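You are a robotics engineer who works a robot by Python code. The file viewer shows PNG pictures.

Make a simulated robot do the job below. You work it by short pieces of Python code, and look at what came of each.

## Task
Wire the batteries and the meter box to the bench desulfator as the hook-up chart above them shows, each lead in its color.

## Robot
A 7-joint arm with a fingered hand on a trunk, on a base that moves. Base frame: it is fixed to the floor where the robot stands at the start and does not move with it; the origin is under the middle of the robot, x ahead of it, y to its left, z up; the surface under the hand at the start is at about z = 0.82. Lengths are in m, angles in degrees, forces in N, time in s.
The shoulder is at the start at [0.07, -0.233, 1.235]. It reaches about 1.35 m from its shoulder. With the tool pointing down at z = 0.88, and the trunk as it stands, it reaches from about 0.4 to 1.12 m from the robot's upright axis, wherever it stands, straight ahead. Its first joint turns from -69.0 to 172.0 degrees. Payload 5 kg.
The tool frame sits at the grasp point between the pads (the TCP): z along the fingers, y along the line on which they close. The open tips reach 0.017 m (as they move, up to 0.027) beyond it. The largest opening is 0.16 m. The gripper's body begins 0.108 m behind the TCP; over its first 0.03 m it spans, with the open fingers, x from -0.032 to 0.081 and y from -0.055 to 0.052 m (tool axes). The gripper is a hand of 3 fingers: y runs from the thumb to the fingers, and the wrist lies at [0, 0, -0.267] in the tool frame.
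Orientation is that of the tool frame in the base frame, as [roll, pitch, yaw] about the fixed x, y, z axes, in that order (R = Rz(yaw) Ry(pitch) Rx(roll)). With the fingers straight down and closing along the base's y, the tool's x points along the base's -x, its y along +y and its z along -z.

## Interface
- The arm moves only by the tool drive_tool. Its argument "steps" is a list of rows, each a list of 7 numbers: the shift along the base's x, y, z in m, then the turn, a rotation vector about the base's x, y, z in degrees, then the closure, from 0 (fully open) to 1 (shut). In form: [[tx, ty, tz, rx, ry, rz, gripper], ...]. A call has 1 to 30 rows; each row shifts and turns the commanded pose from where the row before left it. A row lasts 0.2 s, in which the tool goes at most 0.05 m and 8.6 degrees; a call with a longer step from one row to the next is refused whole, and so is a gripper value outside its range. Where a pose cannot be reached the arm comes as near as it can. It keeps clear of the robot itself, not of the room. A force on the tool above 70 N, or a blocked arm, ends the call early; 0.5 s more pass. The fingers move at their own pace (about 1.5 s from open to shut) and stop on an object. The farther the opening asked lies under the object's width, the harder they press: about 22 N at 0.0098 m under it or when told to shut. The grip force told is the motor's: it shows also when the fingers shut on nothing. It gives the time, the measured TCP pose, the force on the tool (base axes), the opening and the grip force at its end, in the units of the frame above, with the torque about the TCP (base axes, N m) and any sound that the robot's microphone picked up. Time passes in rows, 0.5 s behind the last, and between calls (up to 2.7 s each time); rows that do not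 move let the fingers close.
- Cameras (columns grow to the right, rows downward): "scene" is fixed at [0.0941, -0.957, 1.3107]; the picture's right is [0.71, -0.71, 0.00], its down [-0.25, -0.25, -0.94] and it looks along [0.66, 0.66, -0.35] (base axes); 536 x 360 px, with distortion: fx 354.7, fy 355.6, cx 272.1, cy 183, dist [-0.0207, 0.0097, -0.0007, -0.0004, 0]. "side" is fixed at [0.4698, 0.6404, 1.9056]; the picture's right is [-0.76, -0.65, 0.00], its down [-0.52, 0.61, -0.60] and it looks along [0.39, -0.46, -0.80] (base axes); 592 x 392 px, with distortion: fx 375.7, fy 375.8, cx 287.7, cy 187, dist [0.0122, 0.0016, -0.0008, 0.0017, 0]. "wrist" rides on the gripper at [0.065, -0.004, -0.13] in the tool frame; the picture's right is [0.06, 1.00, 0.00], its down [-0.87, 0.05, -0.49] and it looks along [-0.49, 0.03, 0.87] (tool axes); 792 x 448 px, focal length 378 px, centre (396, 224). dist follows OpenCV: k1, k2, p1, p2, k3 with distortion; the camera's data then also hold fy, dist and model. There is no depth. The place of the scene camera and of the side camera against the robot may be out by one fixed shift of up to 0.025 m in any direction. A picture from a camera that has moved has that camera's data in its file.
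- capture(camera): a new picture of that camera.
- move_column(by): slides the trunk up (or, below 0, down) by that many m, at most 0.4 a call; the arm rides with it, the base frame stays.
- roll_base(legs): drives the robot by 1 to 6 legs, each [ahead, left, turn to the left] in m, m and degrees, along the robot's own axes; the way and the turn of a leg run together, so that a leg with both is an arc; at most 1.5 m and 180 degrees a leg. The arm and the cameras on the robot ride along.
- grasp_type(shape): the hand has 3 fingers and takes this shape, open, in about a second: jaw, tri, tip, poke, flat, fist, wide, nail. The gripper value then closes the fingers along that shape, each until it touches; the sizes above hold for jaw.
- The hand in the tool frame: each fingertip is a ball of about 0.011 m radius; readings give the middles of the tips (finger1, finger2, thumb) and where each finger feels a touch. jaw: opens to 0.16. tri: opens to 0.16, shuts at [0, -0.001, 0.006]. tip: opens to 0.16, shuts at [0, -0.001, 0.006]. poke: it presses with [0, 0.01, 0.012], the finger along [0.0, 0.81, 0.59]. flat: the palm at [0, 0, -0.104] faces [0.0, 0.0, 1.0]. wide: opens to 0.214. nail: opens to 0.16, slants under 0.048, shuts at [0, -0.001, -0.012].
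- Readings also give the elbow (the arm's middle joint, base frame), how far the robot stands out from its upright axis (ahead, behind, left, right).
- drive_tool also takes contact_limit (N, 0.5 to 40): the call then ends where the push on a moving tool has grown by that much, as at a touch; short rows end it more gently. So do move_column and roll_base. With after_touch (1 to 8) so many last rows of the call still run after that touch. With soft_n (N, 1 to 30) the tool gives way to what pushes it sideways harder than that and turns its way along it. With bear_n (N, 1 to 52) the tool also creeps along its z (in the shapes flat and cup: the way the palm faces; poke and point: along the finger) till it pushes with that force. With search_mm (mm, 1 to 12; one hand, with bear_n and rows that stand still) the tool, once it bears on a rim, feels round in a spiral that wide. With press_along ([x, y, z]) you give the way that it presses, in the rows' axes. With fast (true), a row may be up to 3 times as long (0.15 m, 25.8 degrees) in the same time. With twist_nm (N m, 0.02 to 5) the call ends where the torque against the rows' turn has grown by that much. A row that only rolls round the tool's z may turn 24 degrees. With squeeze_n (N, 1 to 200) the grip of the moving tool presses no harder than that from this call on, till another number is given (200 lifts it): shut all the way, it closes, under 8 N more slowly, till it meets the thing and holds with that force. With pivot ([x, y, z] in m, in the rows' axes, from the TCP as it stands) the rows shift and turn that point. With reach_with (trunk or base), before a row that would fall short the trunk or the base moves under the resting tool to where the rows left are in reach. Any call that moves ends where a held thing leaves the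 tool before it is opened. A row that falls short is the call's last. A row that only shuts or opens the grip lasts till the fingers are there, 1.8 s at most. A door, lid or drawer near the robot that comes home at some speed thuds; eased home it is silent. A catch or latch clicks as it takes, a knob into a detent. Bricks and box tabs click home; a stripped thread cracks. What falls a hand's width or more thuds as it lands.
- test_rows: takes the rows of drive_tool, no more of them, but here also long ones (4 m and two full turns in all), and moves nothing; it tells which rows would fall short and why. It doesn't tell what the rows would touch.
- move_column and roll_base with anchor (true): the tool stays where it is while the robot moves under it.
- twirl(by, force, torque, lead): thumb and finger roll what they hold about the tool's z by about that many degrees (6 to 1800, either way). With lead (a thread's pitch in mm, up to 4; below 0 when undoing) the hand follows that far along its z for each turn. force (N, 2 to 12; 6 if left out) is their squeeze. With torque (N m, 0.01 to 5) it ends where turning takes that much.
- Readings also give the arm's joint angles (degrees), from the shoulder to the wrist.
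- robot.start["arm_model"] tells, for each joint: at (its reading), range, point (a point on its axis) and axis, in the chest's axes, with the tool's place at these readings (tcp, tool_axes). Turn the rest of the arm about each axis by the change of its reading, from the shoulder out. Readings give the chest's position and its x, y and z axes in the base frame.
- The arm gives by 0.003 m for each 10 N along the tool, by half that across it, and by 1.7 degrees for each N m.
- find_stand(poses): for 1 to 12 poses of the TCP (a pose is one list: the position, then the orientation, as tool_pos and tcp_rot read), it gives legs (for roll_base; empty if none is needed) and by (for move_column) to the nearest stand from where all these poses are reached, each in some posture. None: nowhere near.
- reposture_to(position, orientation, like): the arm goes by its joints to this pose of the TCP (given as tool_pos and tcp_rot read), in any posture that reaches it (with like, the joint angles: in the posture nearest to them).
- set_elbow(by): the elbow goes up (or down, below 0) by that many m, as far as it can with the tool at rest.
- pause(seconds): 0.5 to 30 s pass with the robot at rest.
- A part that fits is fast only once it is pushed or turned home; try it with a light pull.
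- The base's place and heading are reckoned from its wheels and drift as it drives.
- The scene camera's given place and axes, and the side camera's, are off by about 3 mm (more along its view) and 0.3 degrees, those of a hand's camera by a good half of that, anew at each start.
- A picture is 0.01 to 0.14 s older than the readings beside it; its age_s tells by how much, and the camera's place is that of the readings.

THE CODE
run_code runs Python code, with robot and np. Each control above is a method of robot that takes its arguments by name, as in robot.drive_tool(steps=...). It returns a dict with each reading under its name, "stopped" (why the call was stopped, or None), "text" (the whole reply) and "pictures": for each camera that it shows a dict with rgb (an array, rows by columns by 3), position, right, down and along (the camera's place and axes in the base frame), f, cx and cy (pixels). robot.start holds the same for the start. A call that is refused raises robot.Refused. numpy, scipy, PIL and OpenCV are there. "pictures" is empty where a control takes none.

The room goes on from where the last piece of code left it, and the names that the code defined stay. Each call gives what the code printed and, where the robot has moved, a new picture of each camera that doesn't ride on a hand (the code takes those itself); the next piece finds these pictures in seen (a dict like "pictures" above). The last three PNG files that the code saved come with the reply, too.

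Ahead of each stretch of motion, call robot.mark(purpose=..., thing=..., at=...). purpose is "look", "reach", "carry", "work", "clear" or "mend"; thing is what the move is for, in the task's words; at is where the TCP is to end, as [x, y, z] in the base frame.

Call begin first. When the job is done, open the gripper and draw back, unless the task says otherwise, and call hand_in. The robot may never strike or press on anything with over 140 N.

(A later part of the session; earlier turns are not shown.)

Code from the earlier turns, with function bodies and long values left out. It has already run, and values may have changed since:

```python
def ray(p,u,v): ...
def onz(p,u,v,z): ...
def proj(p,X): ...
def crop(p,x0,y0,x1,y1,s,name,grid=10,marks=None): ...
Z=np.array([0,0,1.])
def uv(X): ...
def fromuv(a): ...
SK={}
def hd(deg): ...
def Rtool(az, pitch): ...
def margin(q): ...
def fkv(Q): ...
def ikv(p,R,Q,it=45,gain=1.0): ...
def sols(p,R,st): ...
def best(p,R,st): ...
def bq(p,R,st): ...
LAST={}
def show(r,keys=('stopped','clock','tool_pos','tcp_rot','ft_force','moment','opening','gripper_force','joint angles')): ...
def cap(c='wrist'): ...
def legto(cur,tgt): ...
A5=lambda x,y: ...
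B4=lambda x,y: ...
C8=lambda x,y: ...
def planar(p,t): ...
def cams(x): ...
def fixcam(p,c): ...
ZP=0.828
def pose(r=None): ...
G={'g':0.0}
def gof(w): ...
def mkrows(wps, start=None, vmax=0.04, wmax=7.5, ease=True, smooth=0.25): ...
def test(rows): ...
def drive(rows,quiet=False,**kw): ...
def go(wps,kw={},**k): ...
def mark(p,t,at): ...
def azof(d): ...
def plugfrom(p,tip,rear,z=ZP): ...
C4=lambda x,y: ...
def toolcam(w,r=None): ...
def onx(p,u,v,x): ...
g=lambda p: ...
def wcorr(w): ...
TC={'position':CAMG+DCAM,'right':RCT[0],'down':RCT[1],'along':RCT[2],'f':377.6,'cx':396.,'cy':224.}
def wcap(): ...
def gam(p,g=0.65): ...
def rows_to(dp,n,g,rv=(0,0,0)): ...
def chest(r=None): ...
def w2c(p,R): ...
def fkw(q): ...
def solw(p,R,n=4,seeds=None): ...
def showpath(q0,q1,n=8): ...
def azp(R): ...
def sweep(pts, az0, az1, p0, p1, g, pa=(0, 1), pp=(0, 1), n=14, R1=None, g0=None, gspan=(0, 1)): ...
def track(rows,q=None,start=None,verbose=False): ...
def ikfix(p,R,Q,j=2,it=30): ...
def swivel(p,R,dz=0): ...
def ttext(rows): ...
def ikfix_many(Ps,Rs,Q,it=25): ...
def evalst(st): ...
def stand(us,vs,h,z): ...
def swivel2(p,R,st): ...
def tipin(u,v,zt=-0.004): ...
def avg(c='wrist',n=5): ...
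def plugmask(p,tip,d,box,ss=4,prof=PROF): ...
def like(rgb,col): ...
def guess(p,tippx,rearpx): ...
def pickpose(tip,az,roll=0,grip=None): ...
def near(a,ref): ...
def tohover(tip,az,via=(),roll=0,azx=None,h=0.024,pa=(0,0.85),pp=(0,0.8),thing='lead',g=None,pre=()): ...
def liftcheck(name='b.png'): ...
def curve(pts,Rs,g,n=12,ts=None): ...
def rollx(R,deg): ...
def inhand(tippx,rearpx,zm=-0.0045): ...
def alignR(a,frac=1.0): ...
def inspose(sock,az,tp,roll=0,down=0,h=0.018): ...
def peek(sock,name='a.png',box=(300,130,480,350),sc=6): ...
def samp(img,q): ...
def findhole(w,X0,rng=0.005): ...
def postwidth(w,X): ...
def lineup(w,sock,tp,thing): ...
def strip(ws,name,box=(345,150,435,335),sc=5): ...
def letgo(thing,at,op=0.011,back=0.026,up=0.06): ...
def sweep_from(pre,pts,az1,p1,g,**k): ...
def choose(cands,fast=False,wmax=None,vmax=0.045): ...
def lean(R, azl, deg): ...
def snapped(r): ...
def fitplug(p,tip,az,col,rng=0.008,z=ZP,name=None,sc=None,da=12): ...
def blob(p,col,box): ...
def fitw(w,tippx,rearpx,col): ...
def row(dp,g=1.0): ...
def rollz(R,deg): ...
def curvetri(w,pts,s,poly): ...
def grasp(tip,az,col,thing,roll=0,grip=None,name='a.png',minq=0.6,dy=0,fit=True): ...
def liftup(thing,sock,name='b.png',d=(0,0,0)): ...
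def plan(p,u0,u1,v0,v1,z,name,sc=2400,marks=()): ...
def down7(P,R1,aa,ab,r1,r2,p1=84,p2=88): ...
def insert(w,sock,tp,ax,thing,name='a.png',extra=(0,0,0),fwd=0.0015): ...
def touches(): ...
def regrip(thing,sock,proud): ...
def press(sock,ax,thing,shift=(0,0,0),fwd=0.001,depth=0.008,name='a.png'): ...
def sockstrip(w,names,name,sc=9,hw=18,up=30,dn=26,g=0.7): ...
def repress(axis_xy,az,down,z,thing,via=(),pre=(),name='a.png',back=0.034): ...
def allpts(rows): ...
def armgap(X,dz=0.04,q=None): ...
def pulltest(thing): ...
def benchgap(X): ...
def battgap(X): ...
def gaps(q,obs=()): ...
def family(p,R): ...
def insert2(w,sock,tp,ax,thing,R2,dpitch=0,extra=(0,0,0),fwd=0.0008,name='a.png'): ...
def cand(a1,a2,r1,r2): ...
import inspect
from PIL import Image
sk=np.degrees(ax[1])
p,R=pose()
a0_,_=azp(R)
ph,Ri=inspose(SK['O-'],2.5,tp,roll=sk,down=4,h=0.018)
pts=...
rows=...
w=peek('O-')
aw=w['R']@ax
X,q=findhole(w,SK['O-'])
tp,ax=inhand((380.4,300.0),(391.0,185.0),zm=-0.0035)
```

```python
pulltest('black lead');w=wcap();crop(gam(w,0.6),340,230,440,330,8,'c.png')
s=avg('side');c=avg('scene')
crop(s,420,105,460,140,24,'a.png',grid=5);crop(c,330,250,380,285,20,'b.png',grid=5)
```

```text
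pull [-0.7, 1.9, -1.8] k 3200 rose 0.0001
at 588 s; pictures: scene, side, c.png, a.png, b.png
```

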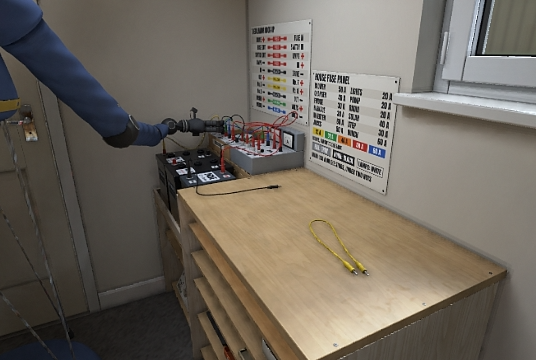

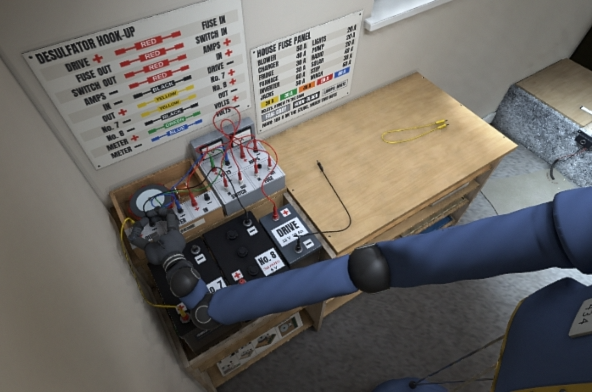

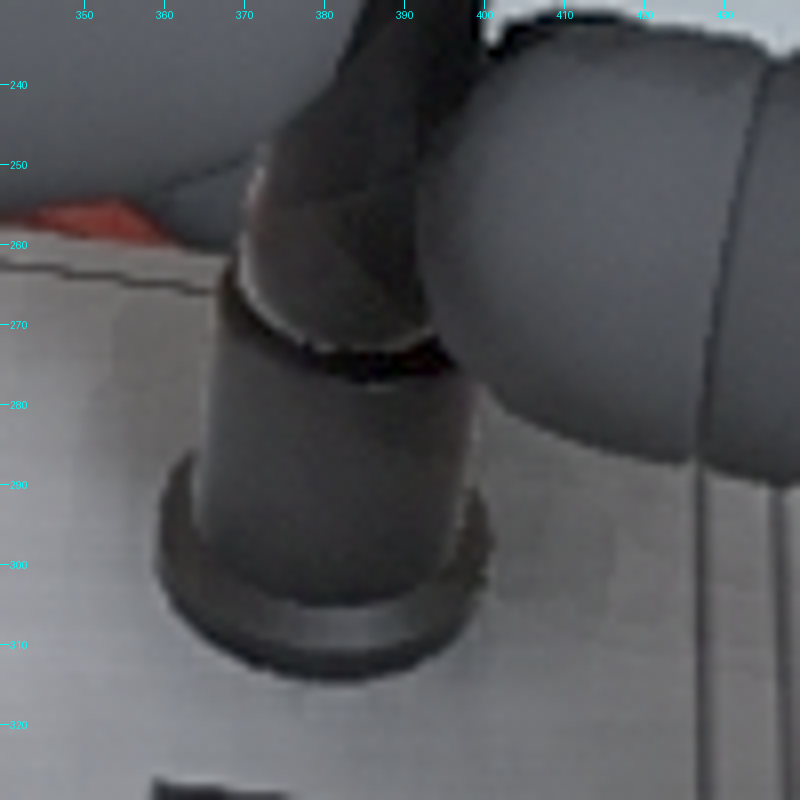

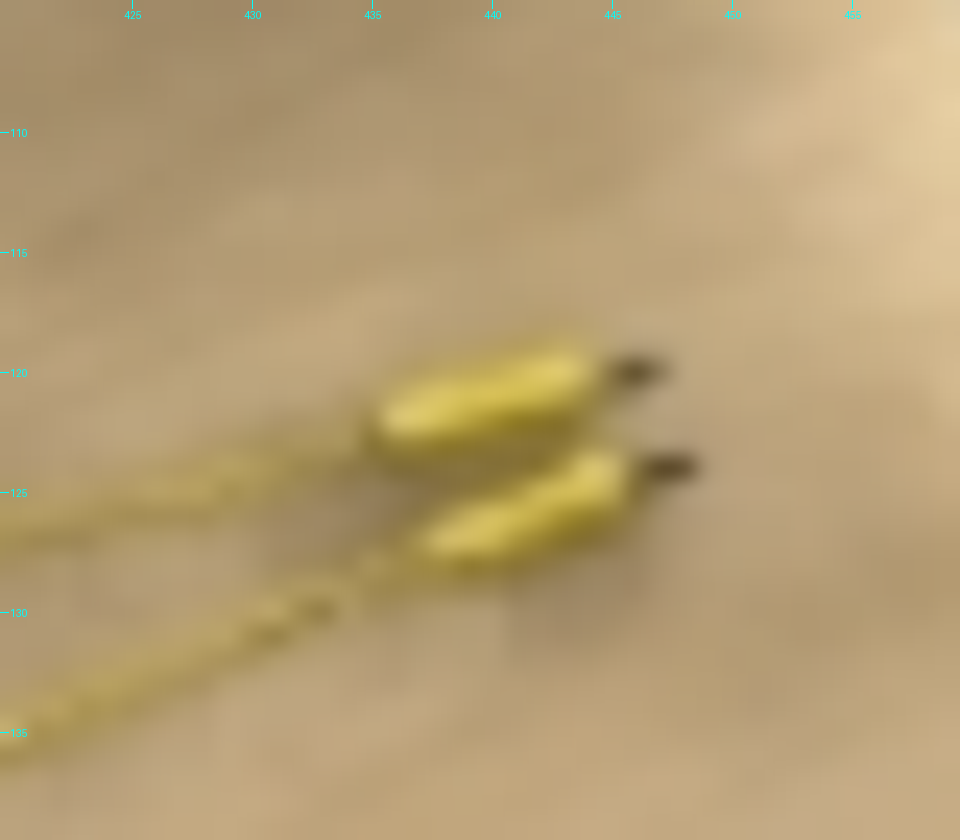

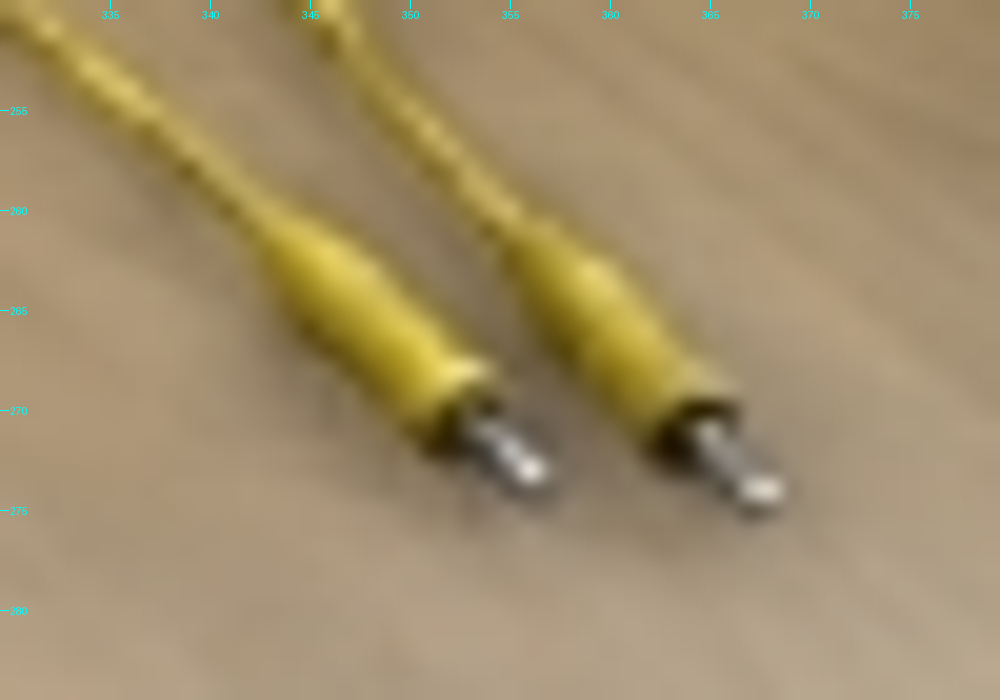

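```python
for nm,p_,t_,r_ in [('near scene',c,(356.5,273.5),(343,260.8)),('far scene',c,(368.2,274.6),(355.3,260.8)),('near side',s,(448.3,123),(436.8,127.6)),('far side',s,(447,119.3),(435,122.3))]:
    g_=guess(p_,t_,r_);print(nm,uv(g_[0]),round(g_[1],1))
    try:
        t,a,q=fitplug(p_,g_[0],g_[1],'yellow',rng=0.004,da=6);print('   fit',uv(t),round(a,1),q)
    except Exception as e: print(e)
plan(s,0.70,1.05,-0.42,0.0,0.826,'a.png');plan(c,0.70,1.05,-0.42,0.0,0.826,'b.png')
```

```text
near scene [ 0.8522 -0.4002  0.828 ] -96.0
   fit [ 0.8495 -0.3999  0.828 ] -98.2 0.65
far scene [ 0.8727 -0.4144  0.828 ] -101.3
   fit [ 0.8693 -0.4131  0.828 ] -103.5 0.63
near side [ 0.8519 -0.4045  0.828 ] -95.6
   fit [ 0.8472 -0.401   0.828 ] -100.9 0.75
far side [ 0.8699 -0.4176  0.828 ] -103.9
   fit [ 0.8629 -0.4121  0.828 ] -107.9 0.77
at 588 s; pictures: a.png, b.png
```

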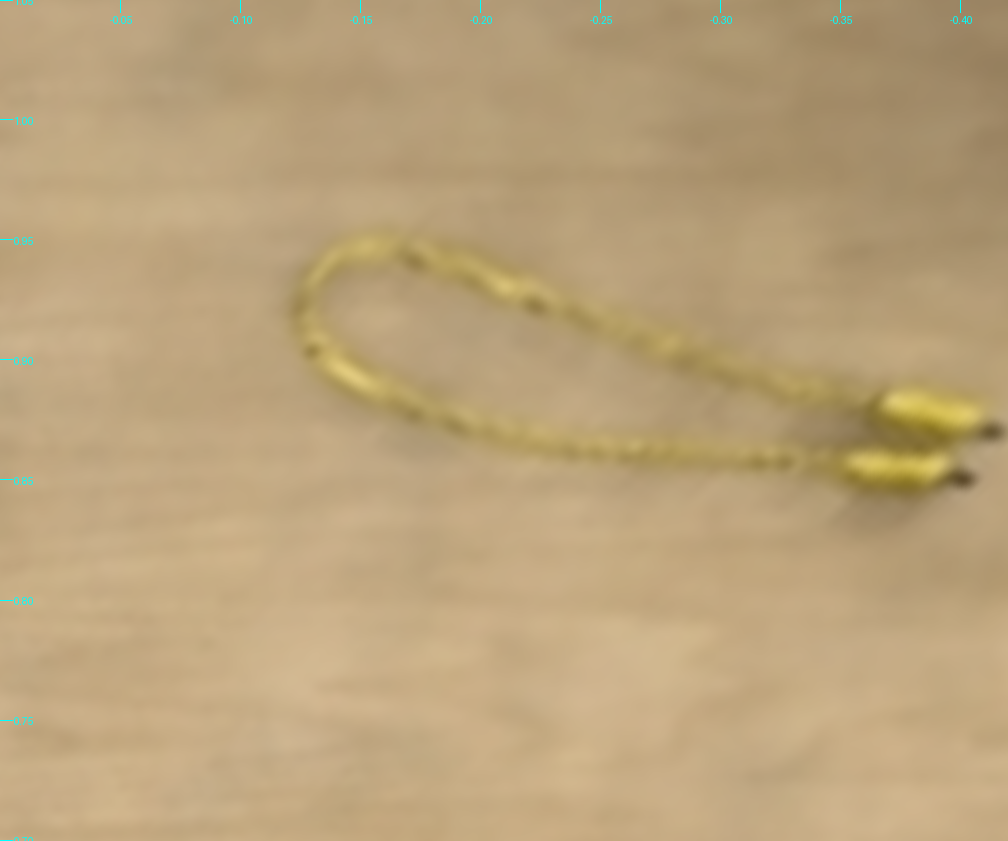

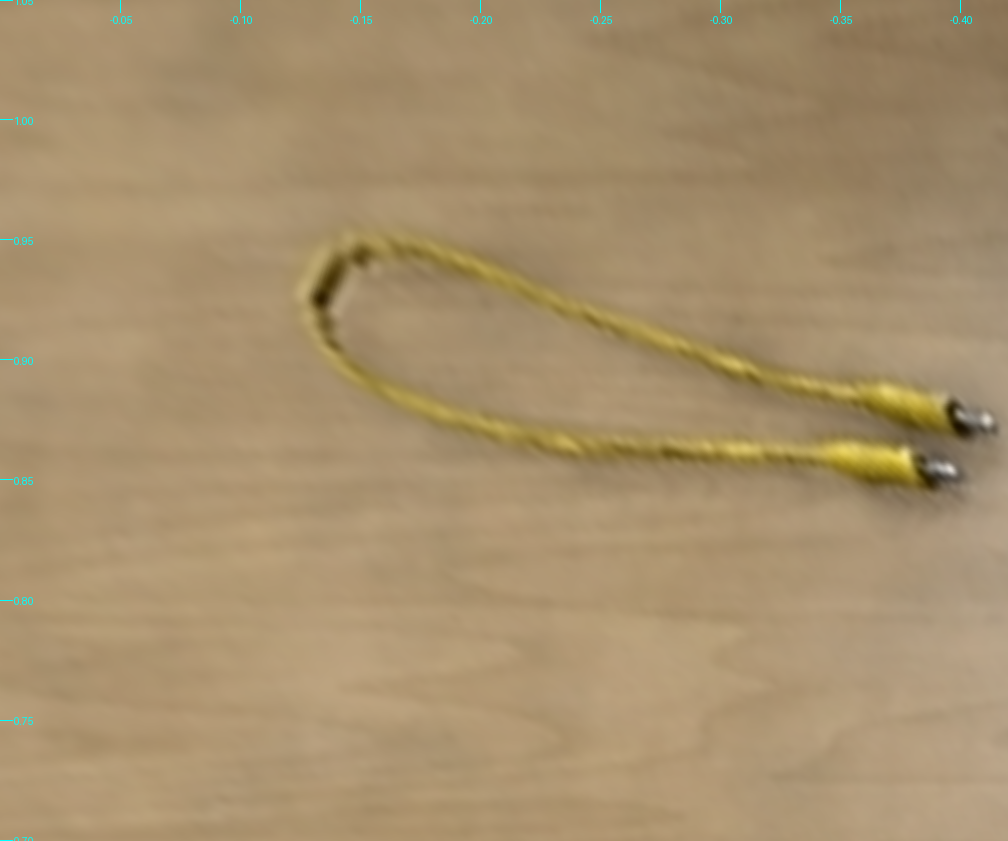

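```python
w=wcap();Image.fromarray(gam(w,0.7)['rgb']).resize((1584,896),Image.BICUBIC).save('a.png')
def atx(u,v,x):
    o,r=ray(TC,u,v);return o+r*(x-o[0])/r[0]
print('finger1 distal joint',atx(507.5,167.5,0.027),atx(507.5,167.5,0.025))
print('finger1 mid joint',atx(646,220,0.029))
print('thumb distal joint',atx(277.5,198,0.013),atx(277.5,198,0.011))
print('thumb mid',atx(135,240,0.016))
print({k:LAST[k] for k in LAST if 'finger' in k or 'tip' in k or 'thumb' in k})
print([k for k in LAST]);print(LAST['text'])
```

```text
finger1 distal joint [ 0.027   0.0334 -0.0211] [ 0.025   0.0352 -0.0156]
finger1 mid joint [ 0.029   0.0558 -0.0556]
thumb distal joint [ 0.013  -0.0376 -0.0228] [ 0.011  -0.0389 -0.0188]
thumb mid [ 0.016  -0.0619 -0.0551]
{'fingertips': [[0.015, 0.0087, -0.0105], [-0.015, 0.0104, -0.0109], [-0.0003, -0.0145, -0.0117]]}
['stopped', 'text', 'clock', 'tool_pos', 'tcp_rot', 'ft_force', 'moment', 'opening', 'gripper_force', 'shape', 'fingertips', 'joint angles', 'elbow', 'trunk travel left (down, up)', 'robot x, y, heading', 'stands out', 'chest position', 'chest axes', 'pictures', 'cut short', "joints allow a turn about the tool's z of", 'stopped in row 6', 'mean force', 'touch', 'stopped in row 10', 'heard', 'stopped in row 8', 'stopped in row 5', 'stopped in row 3', 'the forearm leant on something, up to 8 N', 'the forearm leant on something, up to 4 N', 'stopped in row 4']
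clock: 587.8
tool_pos: [1.1715, 0.4352, 0.9436]
tcp_rot: [141.9, -84.5, 23.3]
ft_force: [-0.7, 1.9, -1.8]
moment: [0.15, 0.01, -0.02]
opening: 0.0
gripper_force: 18.0
shape: nail
fingertips: [[0.015, 0.0087, -0.0105], [-0.015, 0.0104, -0.0109], [-0.0003, -0.0145, -0.0117]]
touch: [[0.0099, 0.0014, -0.0031], [-0.011, 0.0042, -0.0015], [-0.0057, -0.0074, -0.0022]]
joint angles: [38.8, -6.4, -53.2, 48.2, 63.7, -24.6, 108.2]
elbow: [0.5517, 0.2015, 1.0473]
joints allow a turn about the tool's z of: [70.0, -360.0]
trunk travel left (down, up): [-0.856, 0.084]
robot x, y, heading: [0.1001, 0.274, 8.9]
stands out: [1.1, 0.28, 0.28, 0.311]
chest position: [0.1071, 0.2723, 1.4647]
chest axes: [[0.9879, 0.1549, -0.0047], [-0.1549, 0.9879, 0.001], [0.0048, -0.0002, 1.0]]
at 588 s; pictures: a.png
```

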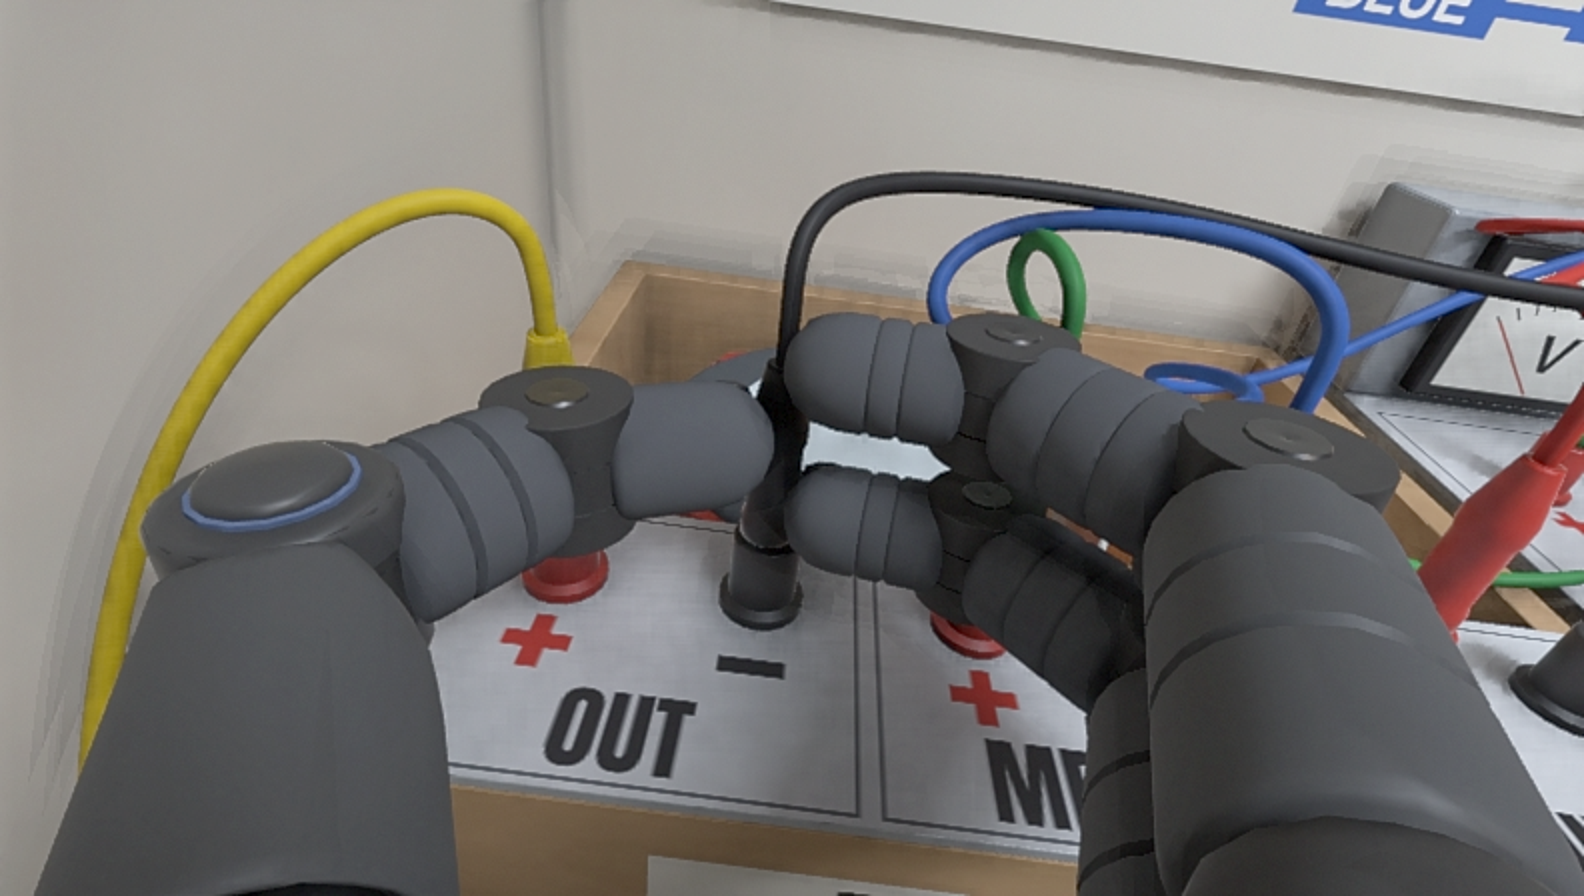

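```python
tY=fromuv([0.8505,-0.4005,ZP]);aY=-97.5
eY=hd(aY+90);print(uv(eY))
OPEN=0.022
pre=letgo('black lead',pose()[0]+fromuv([-0.05,0,0.07]),back=0.030,up=0.07)
c=[]
for via,pa,pp in [([[0.87,0.62,1.11],[0.84,0.25,1.10],[0.85,-0.20,0.98]],(0.05,0.6),(0.2,0.85)),([[0.87,0.62,1.11],[0.84,0.25,1.10],[0.85,-0.20,0.98]],(0.1,0.85),(0.3,0.85)),([[0.87,0.62,1.11],[0.84,0.25,1.08],[0.85,-0.20,0.96]],(0.1,0.75),(0.15,0.8))]:
    wps,hv=tohover(tY-eY*0.0065,aY,via=[fromuv(x) for x in via],roll=-4,pre=pre,pa=pa,pp=pp);c.append(wps)
rows=choose(c);print(uv(hv))
mark('reach','yellow lead',hv)
r=drive(rows[:30])
if len(rows)>30 and not r['stopped']: r=drive(rows[30:])
w=wcap();Image.fromarray(w['rgb']).resize((1584,896),Image.BICUBIC).save('b.png');print(LAST['fingertips'])
```

```text
[ 0.9914 -0.1305  0.    ]
0 33 [-49.  97.   1.  77. -41.  13. 121.] 7.9 0.0 every row is in reach
1 33 [-49.  97.   1.  77. -41.  13. 121.] 2.3 0.0 every row is in reach
2 32 [ 16.  88. -49.  75. -53.   6. 112.] 0.0 0.015 every row is in reach
-> take 0
[ 0.8507 -0.3577  0.8461]
stopped: None | clock: 596.0 | tool_pos: [0.7121, -0.5584, 0.9204] | tcp_rot: [179.8, -0.1, 64.8] | ft_force: [-0.1, 0.2, 0.3] | moment: [-0.03, 0.04, 0.01] | opening: 0.0207 | gripper_force: 0.0 | joint angles: [-26.5, 82.8, 13.3, 79.9, -75.3, -4.4, 111.2]
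   * joints allow a turn about the tool's z of: [60.0, -280.0]
stopped: None | clock: 597.1 | tool_pos: [0.6998, -0.6002, 0.8437] | tcp_rot: [176.1, -0.2, 64.7] | ft_force: [0.4, -0.9, 0.7] | moment: [0.02, 0.0, -0.02] | opening: 0.0207 | gripper_force: 0.2 | joint angles: [-24.9, 79.5, 6.6, 74.5, -65.5, -5.6, 104.6]
   * joints allow a turn about the tool's z of: [80.0, -280.0]
[[0.0153, 0.0213, -0.0122], [-0.0152, 0.0208, -0.0112], [0.0002, -0.0228, -0.0135]]
at 597 s; pictures: scene, side, b.png
```

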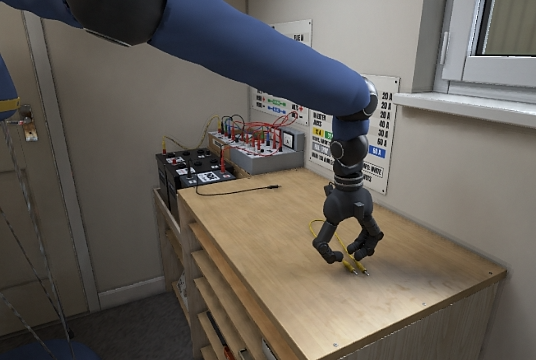

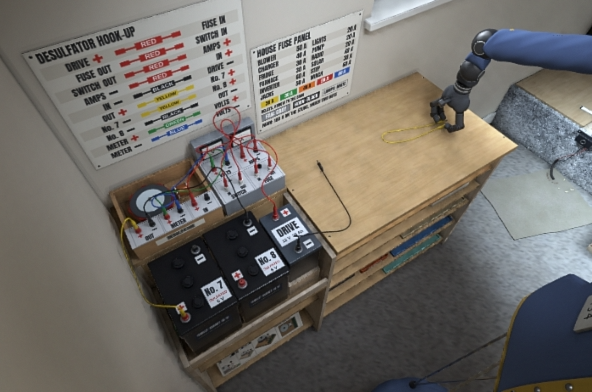

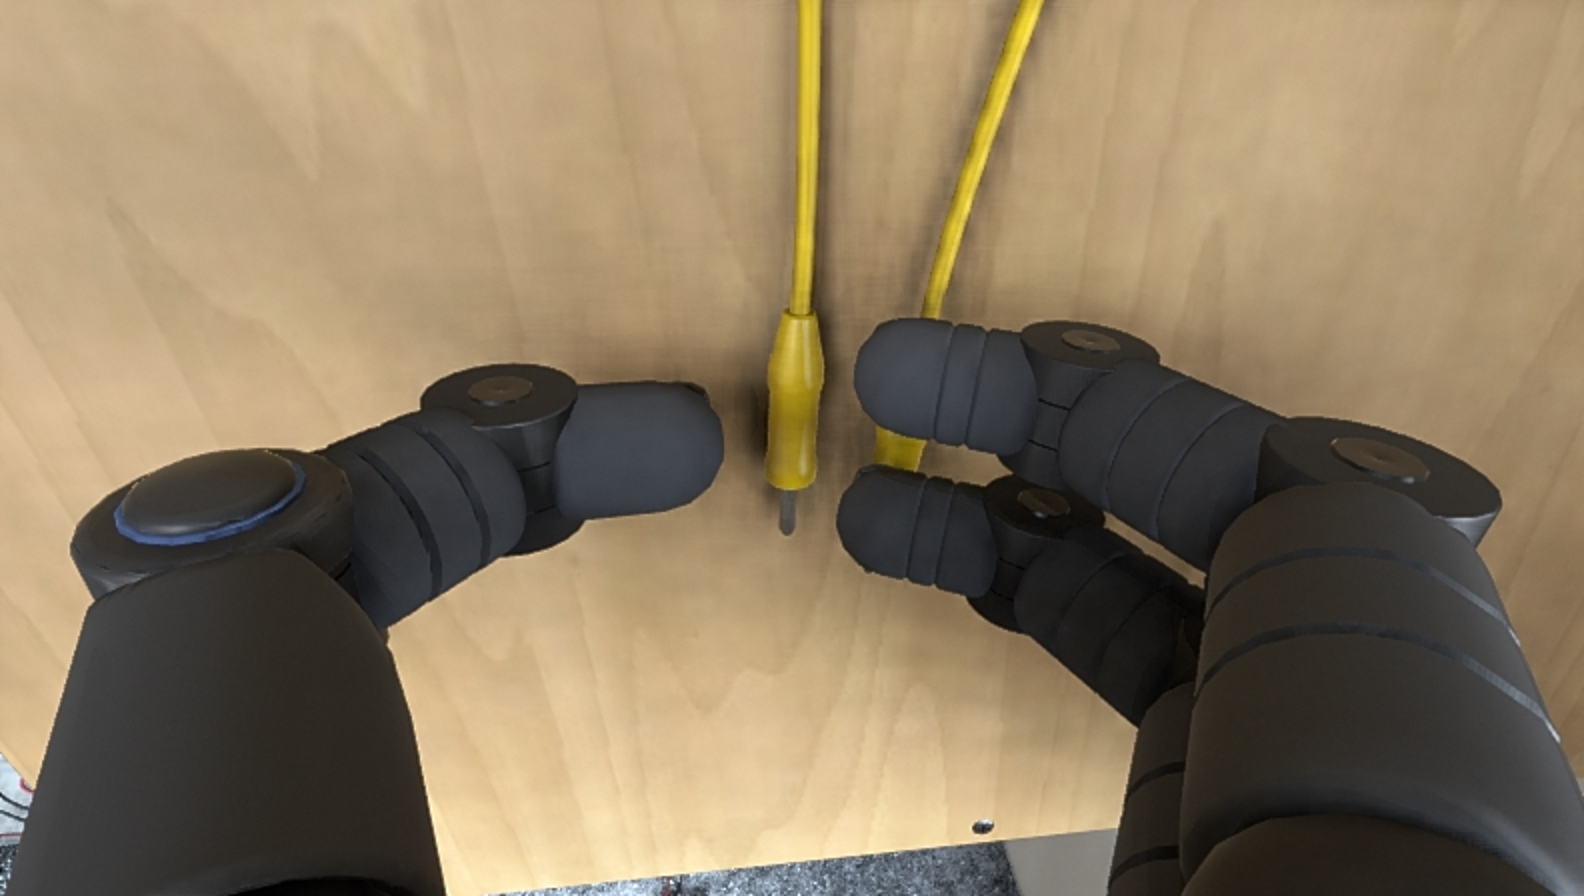

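```python
t_,a_,q=fitplug(w,tY,aY,'yellow',name='a.png',rng=0.006,da=6);print(uv(t_),a_,q)
print('guess',uv(guess(w,(393.5,267),(401,156.5))[0]),guess(w,(393.5,267),(401,156.5))[1])
e=hd(a_+90)
for px in [(449.5,226),(466,156)]:
    X=onz(w,*px,ZP);print('twin',uv(X),'lat',(X-t_)@e,'along',(X-t_)@hd(a_))
ft=np.array(LAST['fingertips'])@w['R'].T+w['p']
for f in ft: print('ball lat %.4f along %.4f height %.4f'%((f-t_)@e,(f-t_)@hd(a_),f[2]-0.8225))
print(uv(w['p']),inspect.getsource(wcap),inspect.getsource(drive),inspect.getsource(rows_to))
```

```text
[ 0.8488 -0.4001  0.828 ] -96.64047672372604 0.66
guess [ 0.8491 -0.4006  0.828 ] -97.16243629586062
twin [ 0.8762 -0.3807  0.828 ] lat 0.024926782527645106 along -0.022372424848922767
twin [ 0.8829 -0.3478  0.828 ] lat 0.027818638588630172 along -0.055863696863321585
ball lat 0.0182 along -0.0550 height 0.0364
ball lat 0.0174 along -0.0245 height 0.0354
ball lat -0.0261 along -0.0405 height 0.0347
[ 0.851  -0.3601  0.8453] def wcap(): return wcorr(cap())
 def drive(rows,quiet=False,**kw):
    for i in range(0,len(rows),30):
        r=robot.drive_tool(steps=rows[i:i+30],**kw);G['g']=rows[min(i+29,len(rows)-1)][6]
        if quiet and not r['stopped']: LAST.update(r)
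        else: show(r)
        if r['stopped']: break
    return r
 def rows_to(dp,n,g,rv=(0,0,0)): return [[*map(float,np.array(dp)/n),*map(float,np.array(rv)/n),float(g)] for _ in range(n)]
at 597 s; pictures: a.png
```

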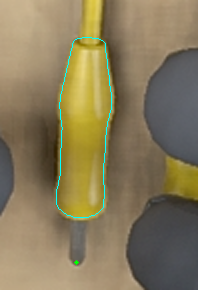

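```python
t_=fromuv([0.849,-0.4003,ZP]);a_=-96.9;e=hd(a_+90);al=hd(a_)
f2=ft[1]
d1=e*(0.0160-(f2-t_)@e)+al*(-0.0275-(f2-t_)@al)+Z*(0.0200-(f2[2]-0.8225))
d2=-e*0.018-Z*0.0062
print(np.round(d1*1000,1))
mark('reach','yellow lead',w['p']+d1+d2-[0,0,0.003])
g=G['g']
rows=rows_to(d1*[1,1,0.55],1,g)+rows_to([0,0,d1[2]*0.3],1,g)+rows_to([0,0,d1[2]*0.15],1,g)+rows_to(d2,4,g)
r=drive(rows,contact_limit=5)
w=wcap();crop(w,330,120,520,310,6,'a.png')
```

```text
[  0.2   2.9 -15.4]
stopped: None | clock: 599.0 | tool_pos: [0.6823, -0.5916, 0.8218] | tcp_rot: [176.0, 0.0, 64.7] | ft_force: [-0.4, -0.3, 0.5] | moment: [-0.01, -0.02, -0.02] | opening: 0.0207 | gripper_force: 0.1 | joint angles: [-28.7, 78.2, 8.7, 76.2, -63.5, -6.7, 105.0]
   * joints allow a turn about the tool's z of: [80.0, -280.0]
at 600 s; pictures: scene, side, a.png
```

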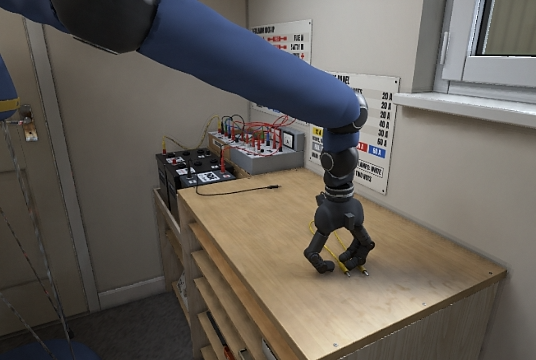

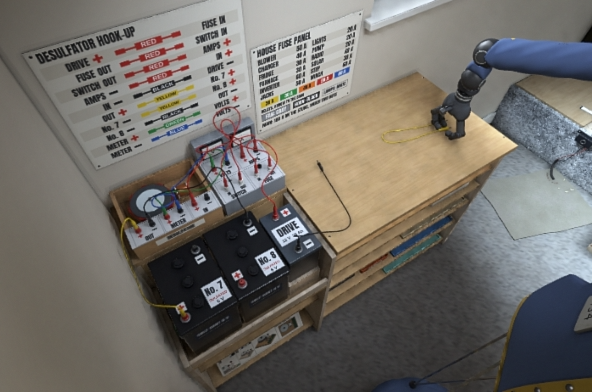

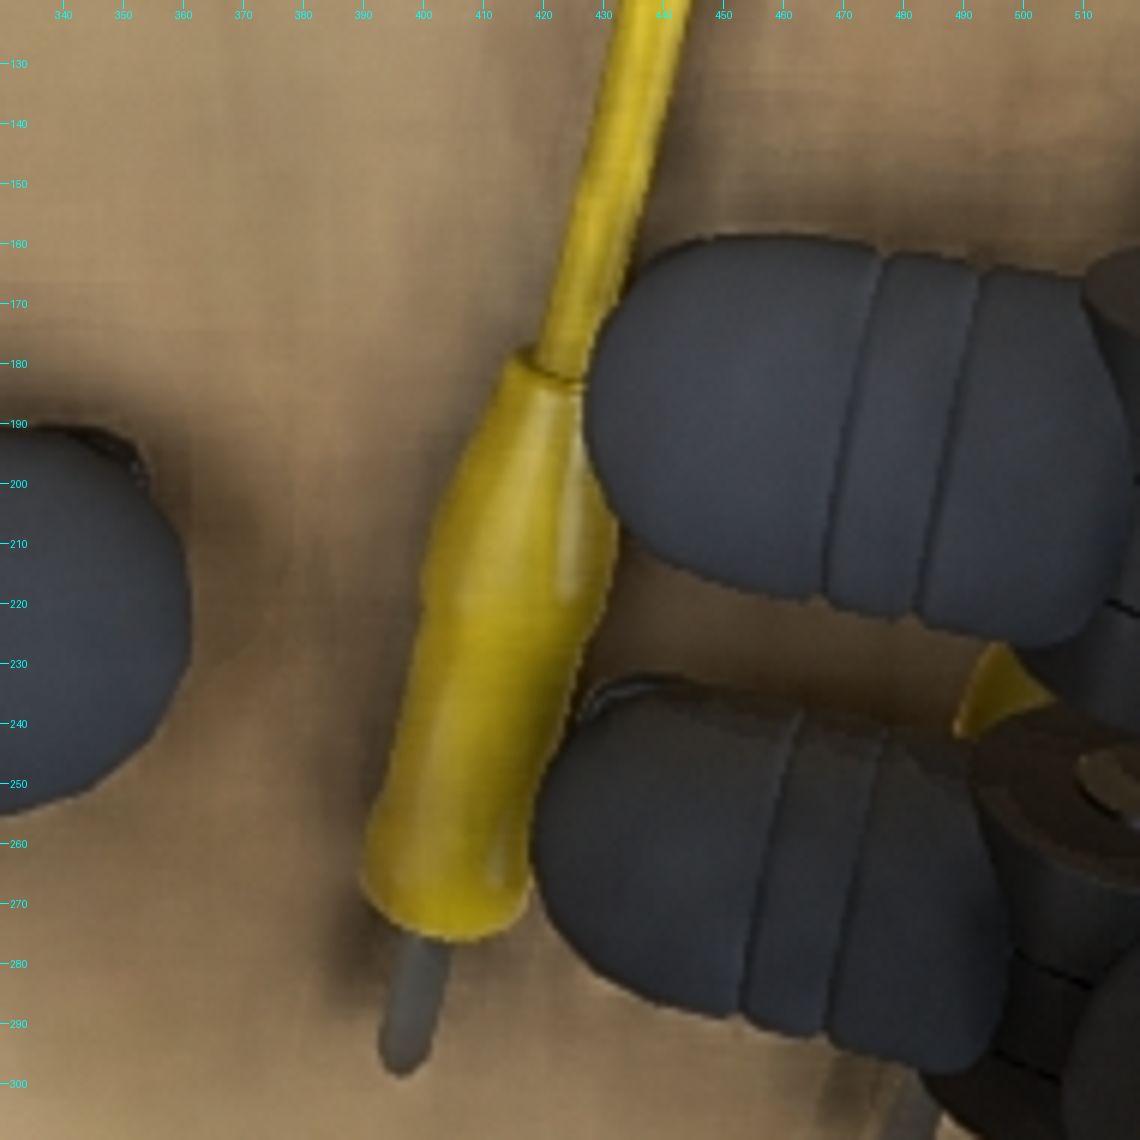

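```python
g_=guess(w,(396,298.3),(420.8,180.5));xt=w['R'].T@(g_[0]-w['p']);print(xt,g_[1])
dx=w['R'][:,0]*np.clip(0.043+xt[0],-0.002,0.002);print(dx)
mark('reach','yellow lead',pose()[0]-[0,0,0.002])
r=drive(rows_to(dx*[1,1,0],1,G['g'])+rows_to([0,0,0],2,G['g'])+rows_to([0,0,0],1,1.0),bear_n=3.5,squeeze_n=5)
w=liftup('yellow lead','8+',d=-e*0.004)
```

```text
[-0.0411  0.0033 -0.0046] -103.23188393319238
[0.0008 0.0018 0.    ]
stopped: None | clock: 601.9 | tool_pos: [0.6854, -0.5888, 0.8199] | tcp_rot: [175.8, -0.1, 64.7] | ft_force: [0.0, 0.0, 3.2] | moment: [-0.11, -0.13, 0.03] | opening: 0.0074 | gripper_force: 5.3 | joint angles: [-27.8, 78.0, 7.7, 76.2, -63.2, -7.0, 105.1]
   * mean force: [0.04, -0.05, 2.05]
   * touch: [[0.0094, 0.0018, -0.006], [-0.0145, 0.0445, -0.0081], [-0.0004, -0.0043, -0.0091]]
   * joints allow a turn about the tool's z of: [80.0, -280.0]
stopped: None | clock: 603.8 | tool_pos: [0.6804, -0.5889, 0.8435] | tcp_rot: [175.8, -0.1, 64.7] | ft_force: [-0.2, -0.3, -0.6] | moment: [-0.02, 0.04, 0.0] | opening: 0.0024 | gripper_force: 9.2 | joint angles: [-34.3, 78.2, 16.1, 78.4, -65.4, -7.4, 105.9]
   * touch: [[0.0096, 0.0009, -0.0055], [-0.0191, 0.0093, -0.0043], [-0.0018, -0.0035, -0.0037]]
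   * joints allow a turn about the tool's z of: [70.0, -280.0]
at 604 s; pictures: scene, side, b.png
```

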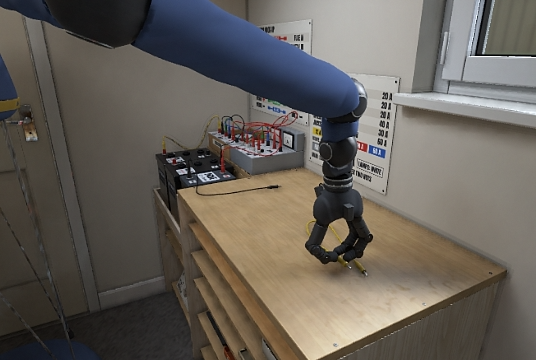

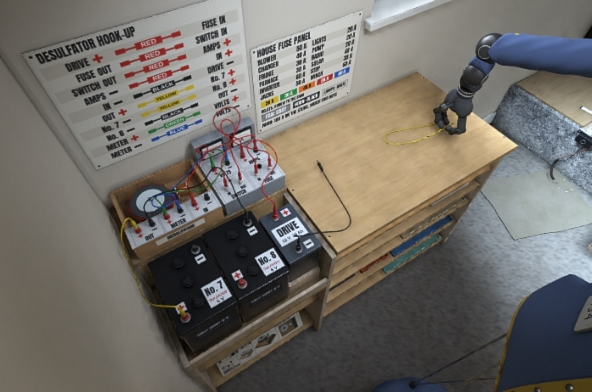

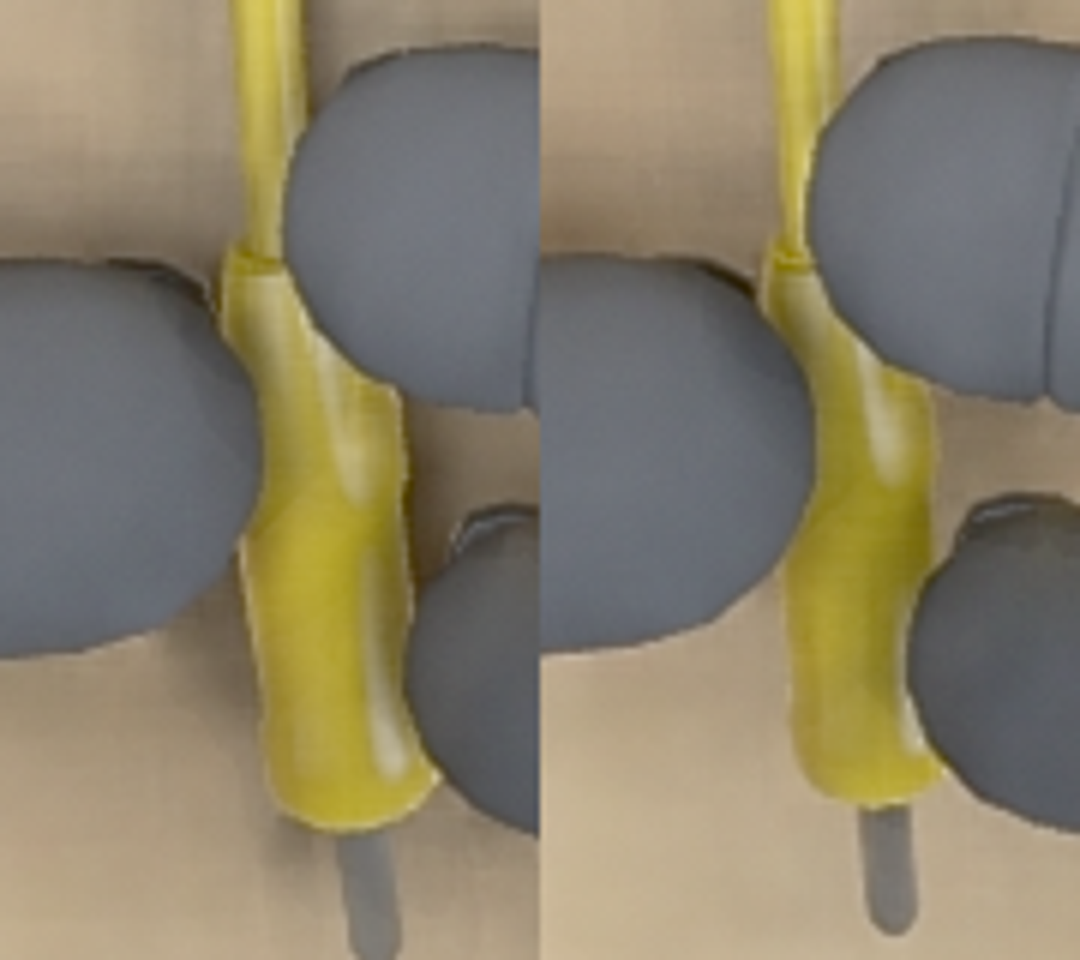

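```python
w=wcap();crop(w,340,150,450,320,7,'a.png')
tp,ax=inhand((403.3,305.2),(386.2,192.3),zm=-0.0045)
print(LAST['fingertips'],LAST['text'][-900:])
```

```text
tip [-0.0454  0.0068 -0.0039] skew y 10.6  z 0.9 deg
[[0.0154, 0.0079, -0.0113], [-0.0148, 0.0166, -0.0122], [0.0004, -0.0133, -0.0143]] clock: 603.8
tool_pos: [0.6804, -0.5889, 0.8435]
tcp_rot: [175.8, -0.1, 64.7]
ft_force: [-0.2, -0.3, -0.6]
moment: [-0.02, 0.04, 0.0]
opening: 0.0024
gripper_force: 9.2
shape: nail
fingertips: [[0.0154, 0.0079, -0.0113], [-0.0148, 0.0166, -0.0122], [0.0004, -0.0133, -0.0143]]
touch: [[0.0096, 0.0009, -0.0055], [-0.0191, 0.0093, -0.0043], [-0.0018, -0.0035, -0.0037]]
joint angles: [-34.3, 78.2, 16.1, 78.4, -65.4, -7.4, 105.9]
elbow: [0.2616, -0.4971, 1.3603]
joints allow a turn about the tool's z of: [70.0, -280.0]
trunk travel left (down, up): [-0.858, 0.082]
robot x, y, heading: [0.1001, 0.274, 8.9]
stands out: [0.515, 0.28, 0.28, 1.006]
chest position: [0.1048, 0.2632, 1.4671]
chest axes: [[0.988, 0.1546, -0.0017], [-0.1546, 0.9879, 0.0072], [0.0028, -0.0069, 1.0]]
at 604 s; pictures: a.png
```

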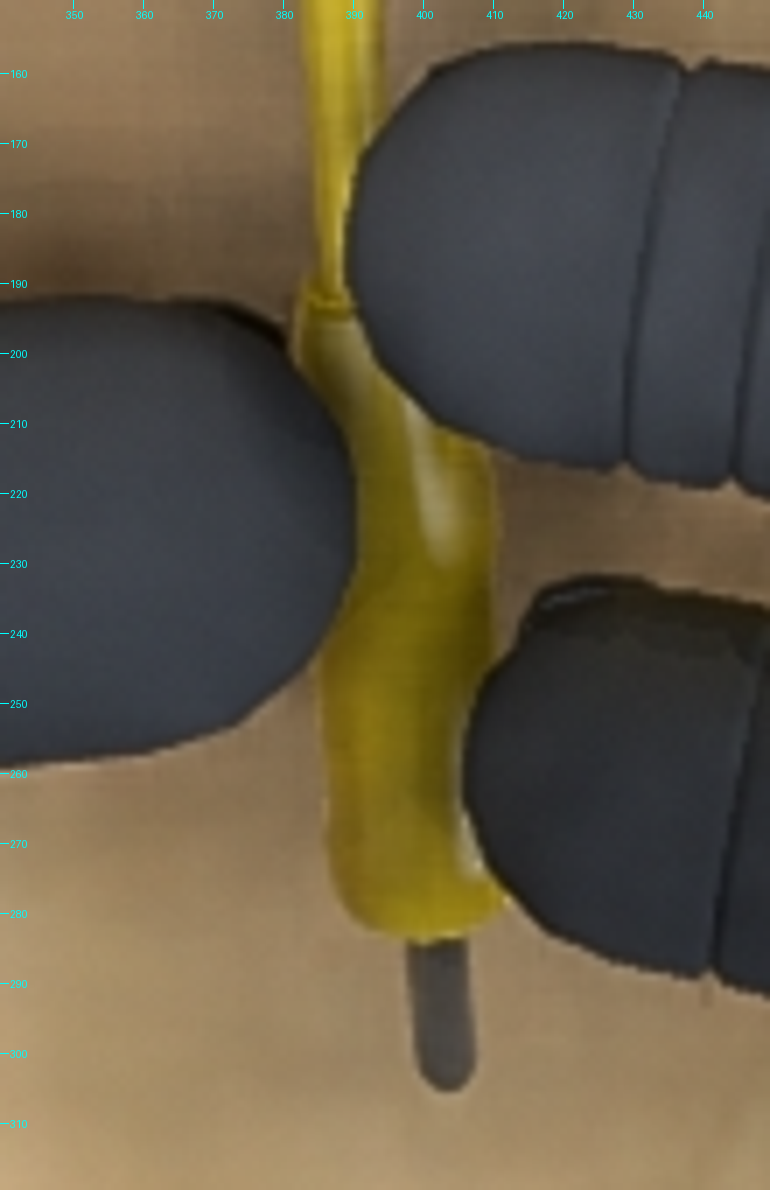

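```python
p,R=pose();a0_,_=azp(R);print(uv(p),a0_)
c=[]
for (a2,p2,r2) in [(55,68,-10),(62,72,-12),(50,70,-6)]:
    pts=[p,fromuv([0.828,-0.335,0.97]),fromuv([0.825,-0.27,1.15]),fromuv([0.82,-0.16,1.30]),fromuv([0.815,0.0,1.355]),fromuv([0.812,0.13,1.345]),fromuv([0.812,0.165,1.335])]
    Rt=rollz(Rtool(a2,p2),r2)
    c.append(curve(pts,[R,rollz(Rtool(a0_-8,28),0),rollz(Rtool(a2,p2-8),r2*0.7),Rt,Rt],1.0,n=26,ts=[0,0.22,0.55,0.85,1]))
rows=choose(c,vmax=0.042)
q,_,_=track(rows,verbose=True)
# check the rest of the way
ph,Ri=inspose(SK['8+'],20,tp,roll=np.degrees(ax[1]),down=2,h=0.018);print(uv(ph),uv(Ri@ax))
for az_ in (10,20,30):
    ph_,Ri_=inspose(SK['8+'],az_,tp,roll=np.degrees(ax[1]),down=2,h=-0.02)
    print(az_,[(np.round(x),round(margin(x))) for x in family(ph_,Ri_)])
```

```text
[ 0.828  -0.3524  0.8435] 82.51768700228043
0 23 [-23.  66.  44. 131. -51.  -2. 166.] 3.1 0.0 every row is in reach
1 23 [-23.  65.  44. 127. -48.   7. 157.] 2.8 0.0 every row is in reach
2 23 [-19.  62.  42. 134. -53.  -9. 171.] 0.7 0.0 every row is in reach
-> take 0
   0 [-39.  79.  22.  78. -66.  -3. 106.] 0.0
   3 [-49.  76.  46.  76. -77.  11. 105.] 0.0
   6 [-55.  71.  64.  81. -81.  20. 111.] 0.0
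   9 [-54.  64.  74.  92. -77.  25. 124.] 0.0
   12 [-48.  60.  77. 104. -70.  24. 139.] 0.0
   15 [-42.  60.  74. 115. -65.  20. 151.] 0.0
   18 [-34.  62.  63. 125. -58.  11. 159.] 0.0
   21 [-25.  66.  48. 130. -52.   0. 165.] 0.0
[0.6987 0.6168 0.9105] [-0.0177 -0.0076 -0.9998]
10 [(array([ -0.,  -2., -41.,  91.,  58.,  -2.,  98.]), 21), (array([  0.,  -2., -42.,  90.,  58.,  -2.,  98.]), 21), (array([  0.,  -1., -43.,  90.,  59.,  -2.,  99.]), 22), (array([  1.,  -1., -43.,  90.,  60.,  -3.,  99.]), 22)]
20 [(array([  1.,   6., -45.,  95.,  52.,  -6., 103.]), 29), (array([  2.,   8., -48.,  94.,  55.,  -8., 105.]), 29), (array([  4.,   9., -50.,  94.,  57.,  -9., 106.]), 27), (array([  4.,  10., -51.,  94.,  57.,  -9., 106.]), 27)]
30 [(array([  2.,  15., -48.,  98.,  45.,  -9., 110.]), 38), (array([  8.,  19., -58.,  97.,  52., -13., 114.]), 32), (array([ 11.,  20., -62.,  97.,  56., -15., 116.]), 28), (array([ 11.,  21., -63.,  97.,  57., -15., 117.]), 27)]
at 604 s; pictures: scene, side
```

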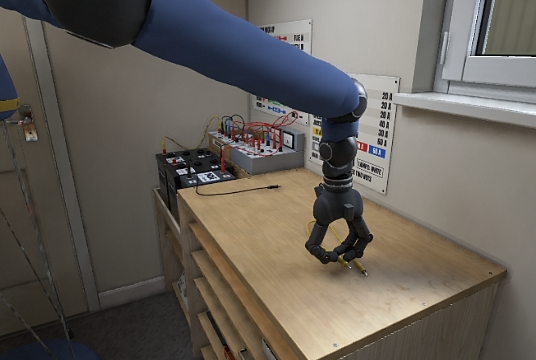

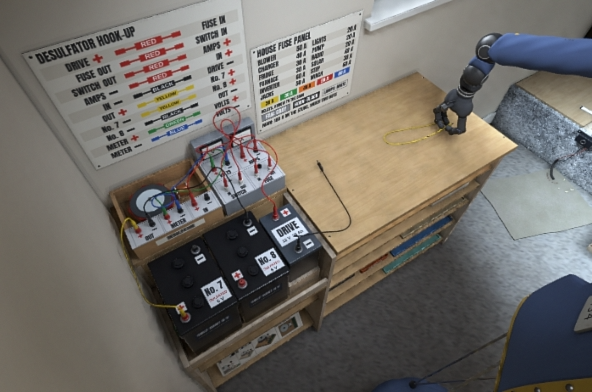

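```python
Rt=rollz(Rtool(60,70),-12)
pts1=[p,fromuv([0.828,-0.335,0.97]),fromuv([0.825,-0.27,1.15]),fromuv([0.82,-0.16,1.30]),fromuv([0.815,0.0,1.355]),fromuv([0.812,0.13,1.345]),fromuv([0.812,0.165,1.335])]
W1=lambda n:curve(pts1,[R,rollz(Rtool(a0_-6,28),0),rollz(Rtool(62,60),-8),Rt,Rt],1.0,n=n,ts=[0,0.22,0.55,0.85,1])
pts2=[pts1[-1],fromuv([0.808,0.18,1.29]),fromuv([0.79,0.25,1.24]),fromuv([0.755,0.39,1.15]),fromuv([0.72,0.53,1.04]),ph+fromuv([0.002,-0.008,0.05]),ph]
W2=lambda n:curve(pts2,[Rt,rollz(Rtool(55,76),-10),rollz(Rtool(38,84),-3),Ri,Ri],1.0,n=n,ts=[0,0.25,0.55,0.9,1])
rows=mkrows(W1(14)+W2(14),wmax=30,vmax=0.2);print(len(rows),ttext(rows)[:600]);print(track(rows,verbose=True))
```

```text
11 every row is in reach
   0 [-47.  76.  41.  78. -76.   5. 105.] 0.0
   3 [-42.  61.  70. 112. -64.  25. 144.] 0.0
   6 [-13.  56.   4. 136. -17. -25. 143.] 0.0
   9 [ -7.  -1. -30. 109.  37. -10.  89.] 0.0
(array([ -6.,  -1., -33., 100.,  40.,  -4.,  93.]), np.float64(2.0), np.float64(0.0))
at 604 s; pictures: scene, side
```

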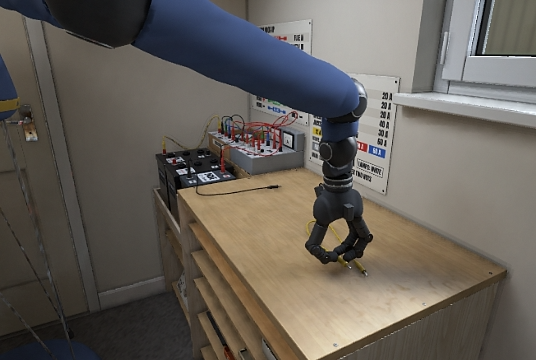

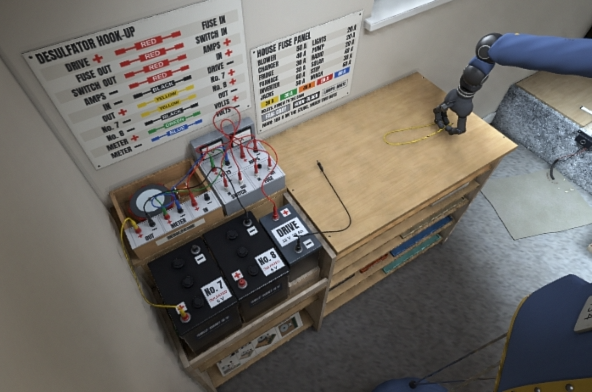

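```python
rows=choose([W1(26)],vmax=0.04)
mark('carry','yellow lead',ph)
r=drive(rows,squeeze_n=12)
w=wcap();crop(w,340,150,450,320,6,'a.png')
s=avg('side',3);c=avg('scene',3)
crop(s,260,40,400,240,5,'b.png');crop(c,170,20,330,220,5,'c.png')
```

```text
0 24 [-24.  66.  44. 128. -49.   4. 159.] 2.0 0.0 every row is in reach
stopped: None | clock: 609.7 | tool_pos: [0.8242, -0.0909, 1.3335] | tcp_rot: [150.8, -66.6, 73.4] | ft_force: [-0.6, 0.5, 0.4] | moment: [-0.02, -0.02, 0.01] | opening: 0.0014 | gripper_force: 12.2 | joint angles: [-32.5, 68.6, 49.1, 129.3, -43.5, 4.9, 160.8]
   * touch: [[0.0095, 0.0015, -0.0041], [-0.0191, 0.0075, -0.0054], [-0.0023, -0.0038, -0.0045]]
   * joints allow a turn about the tool's z of: [10.0, -330.0]
at 614 s; pictures: scene, side, a.png, b.png, c.png
```

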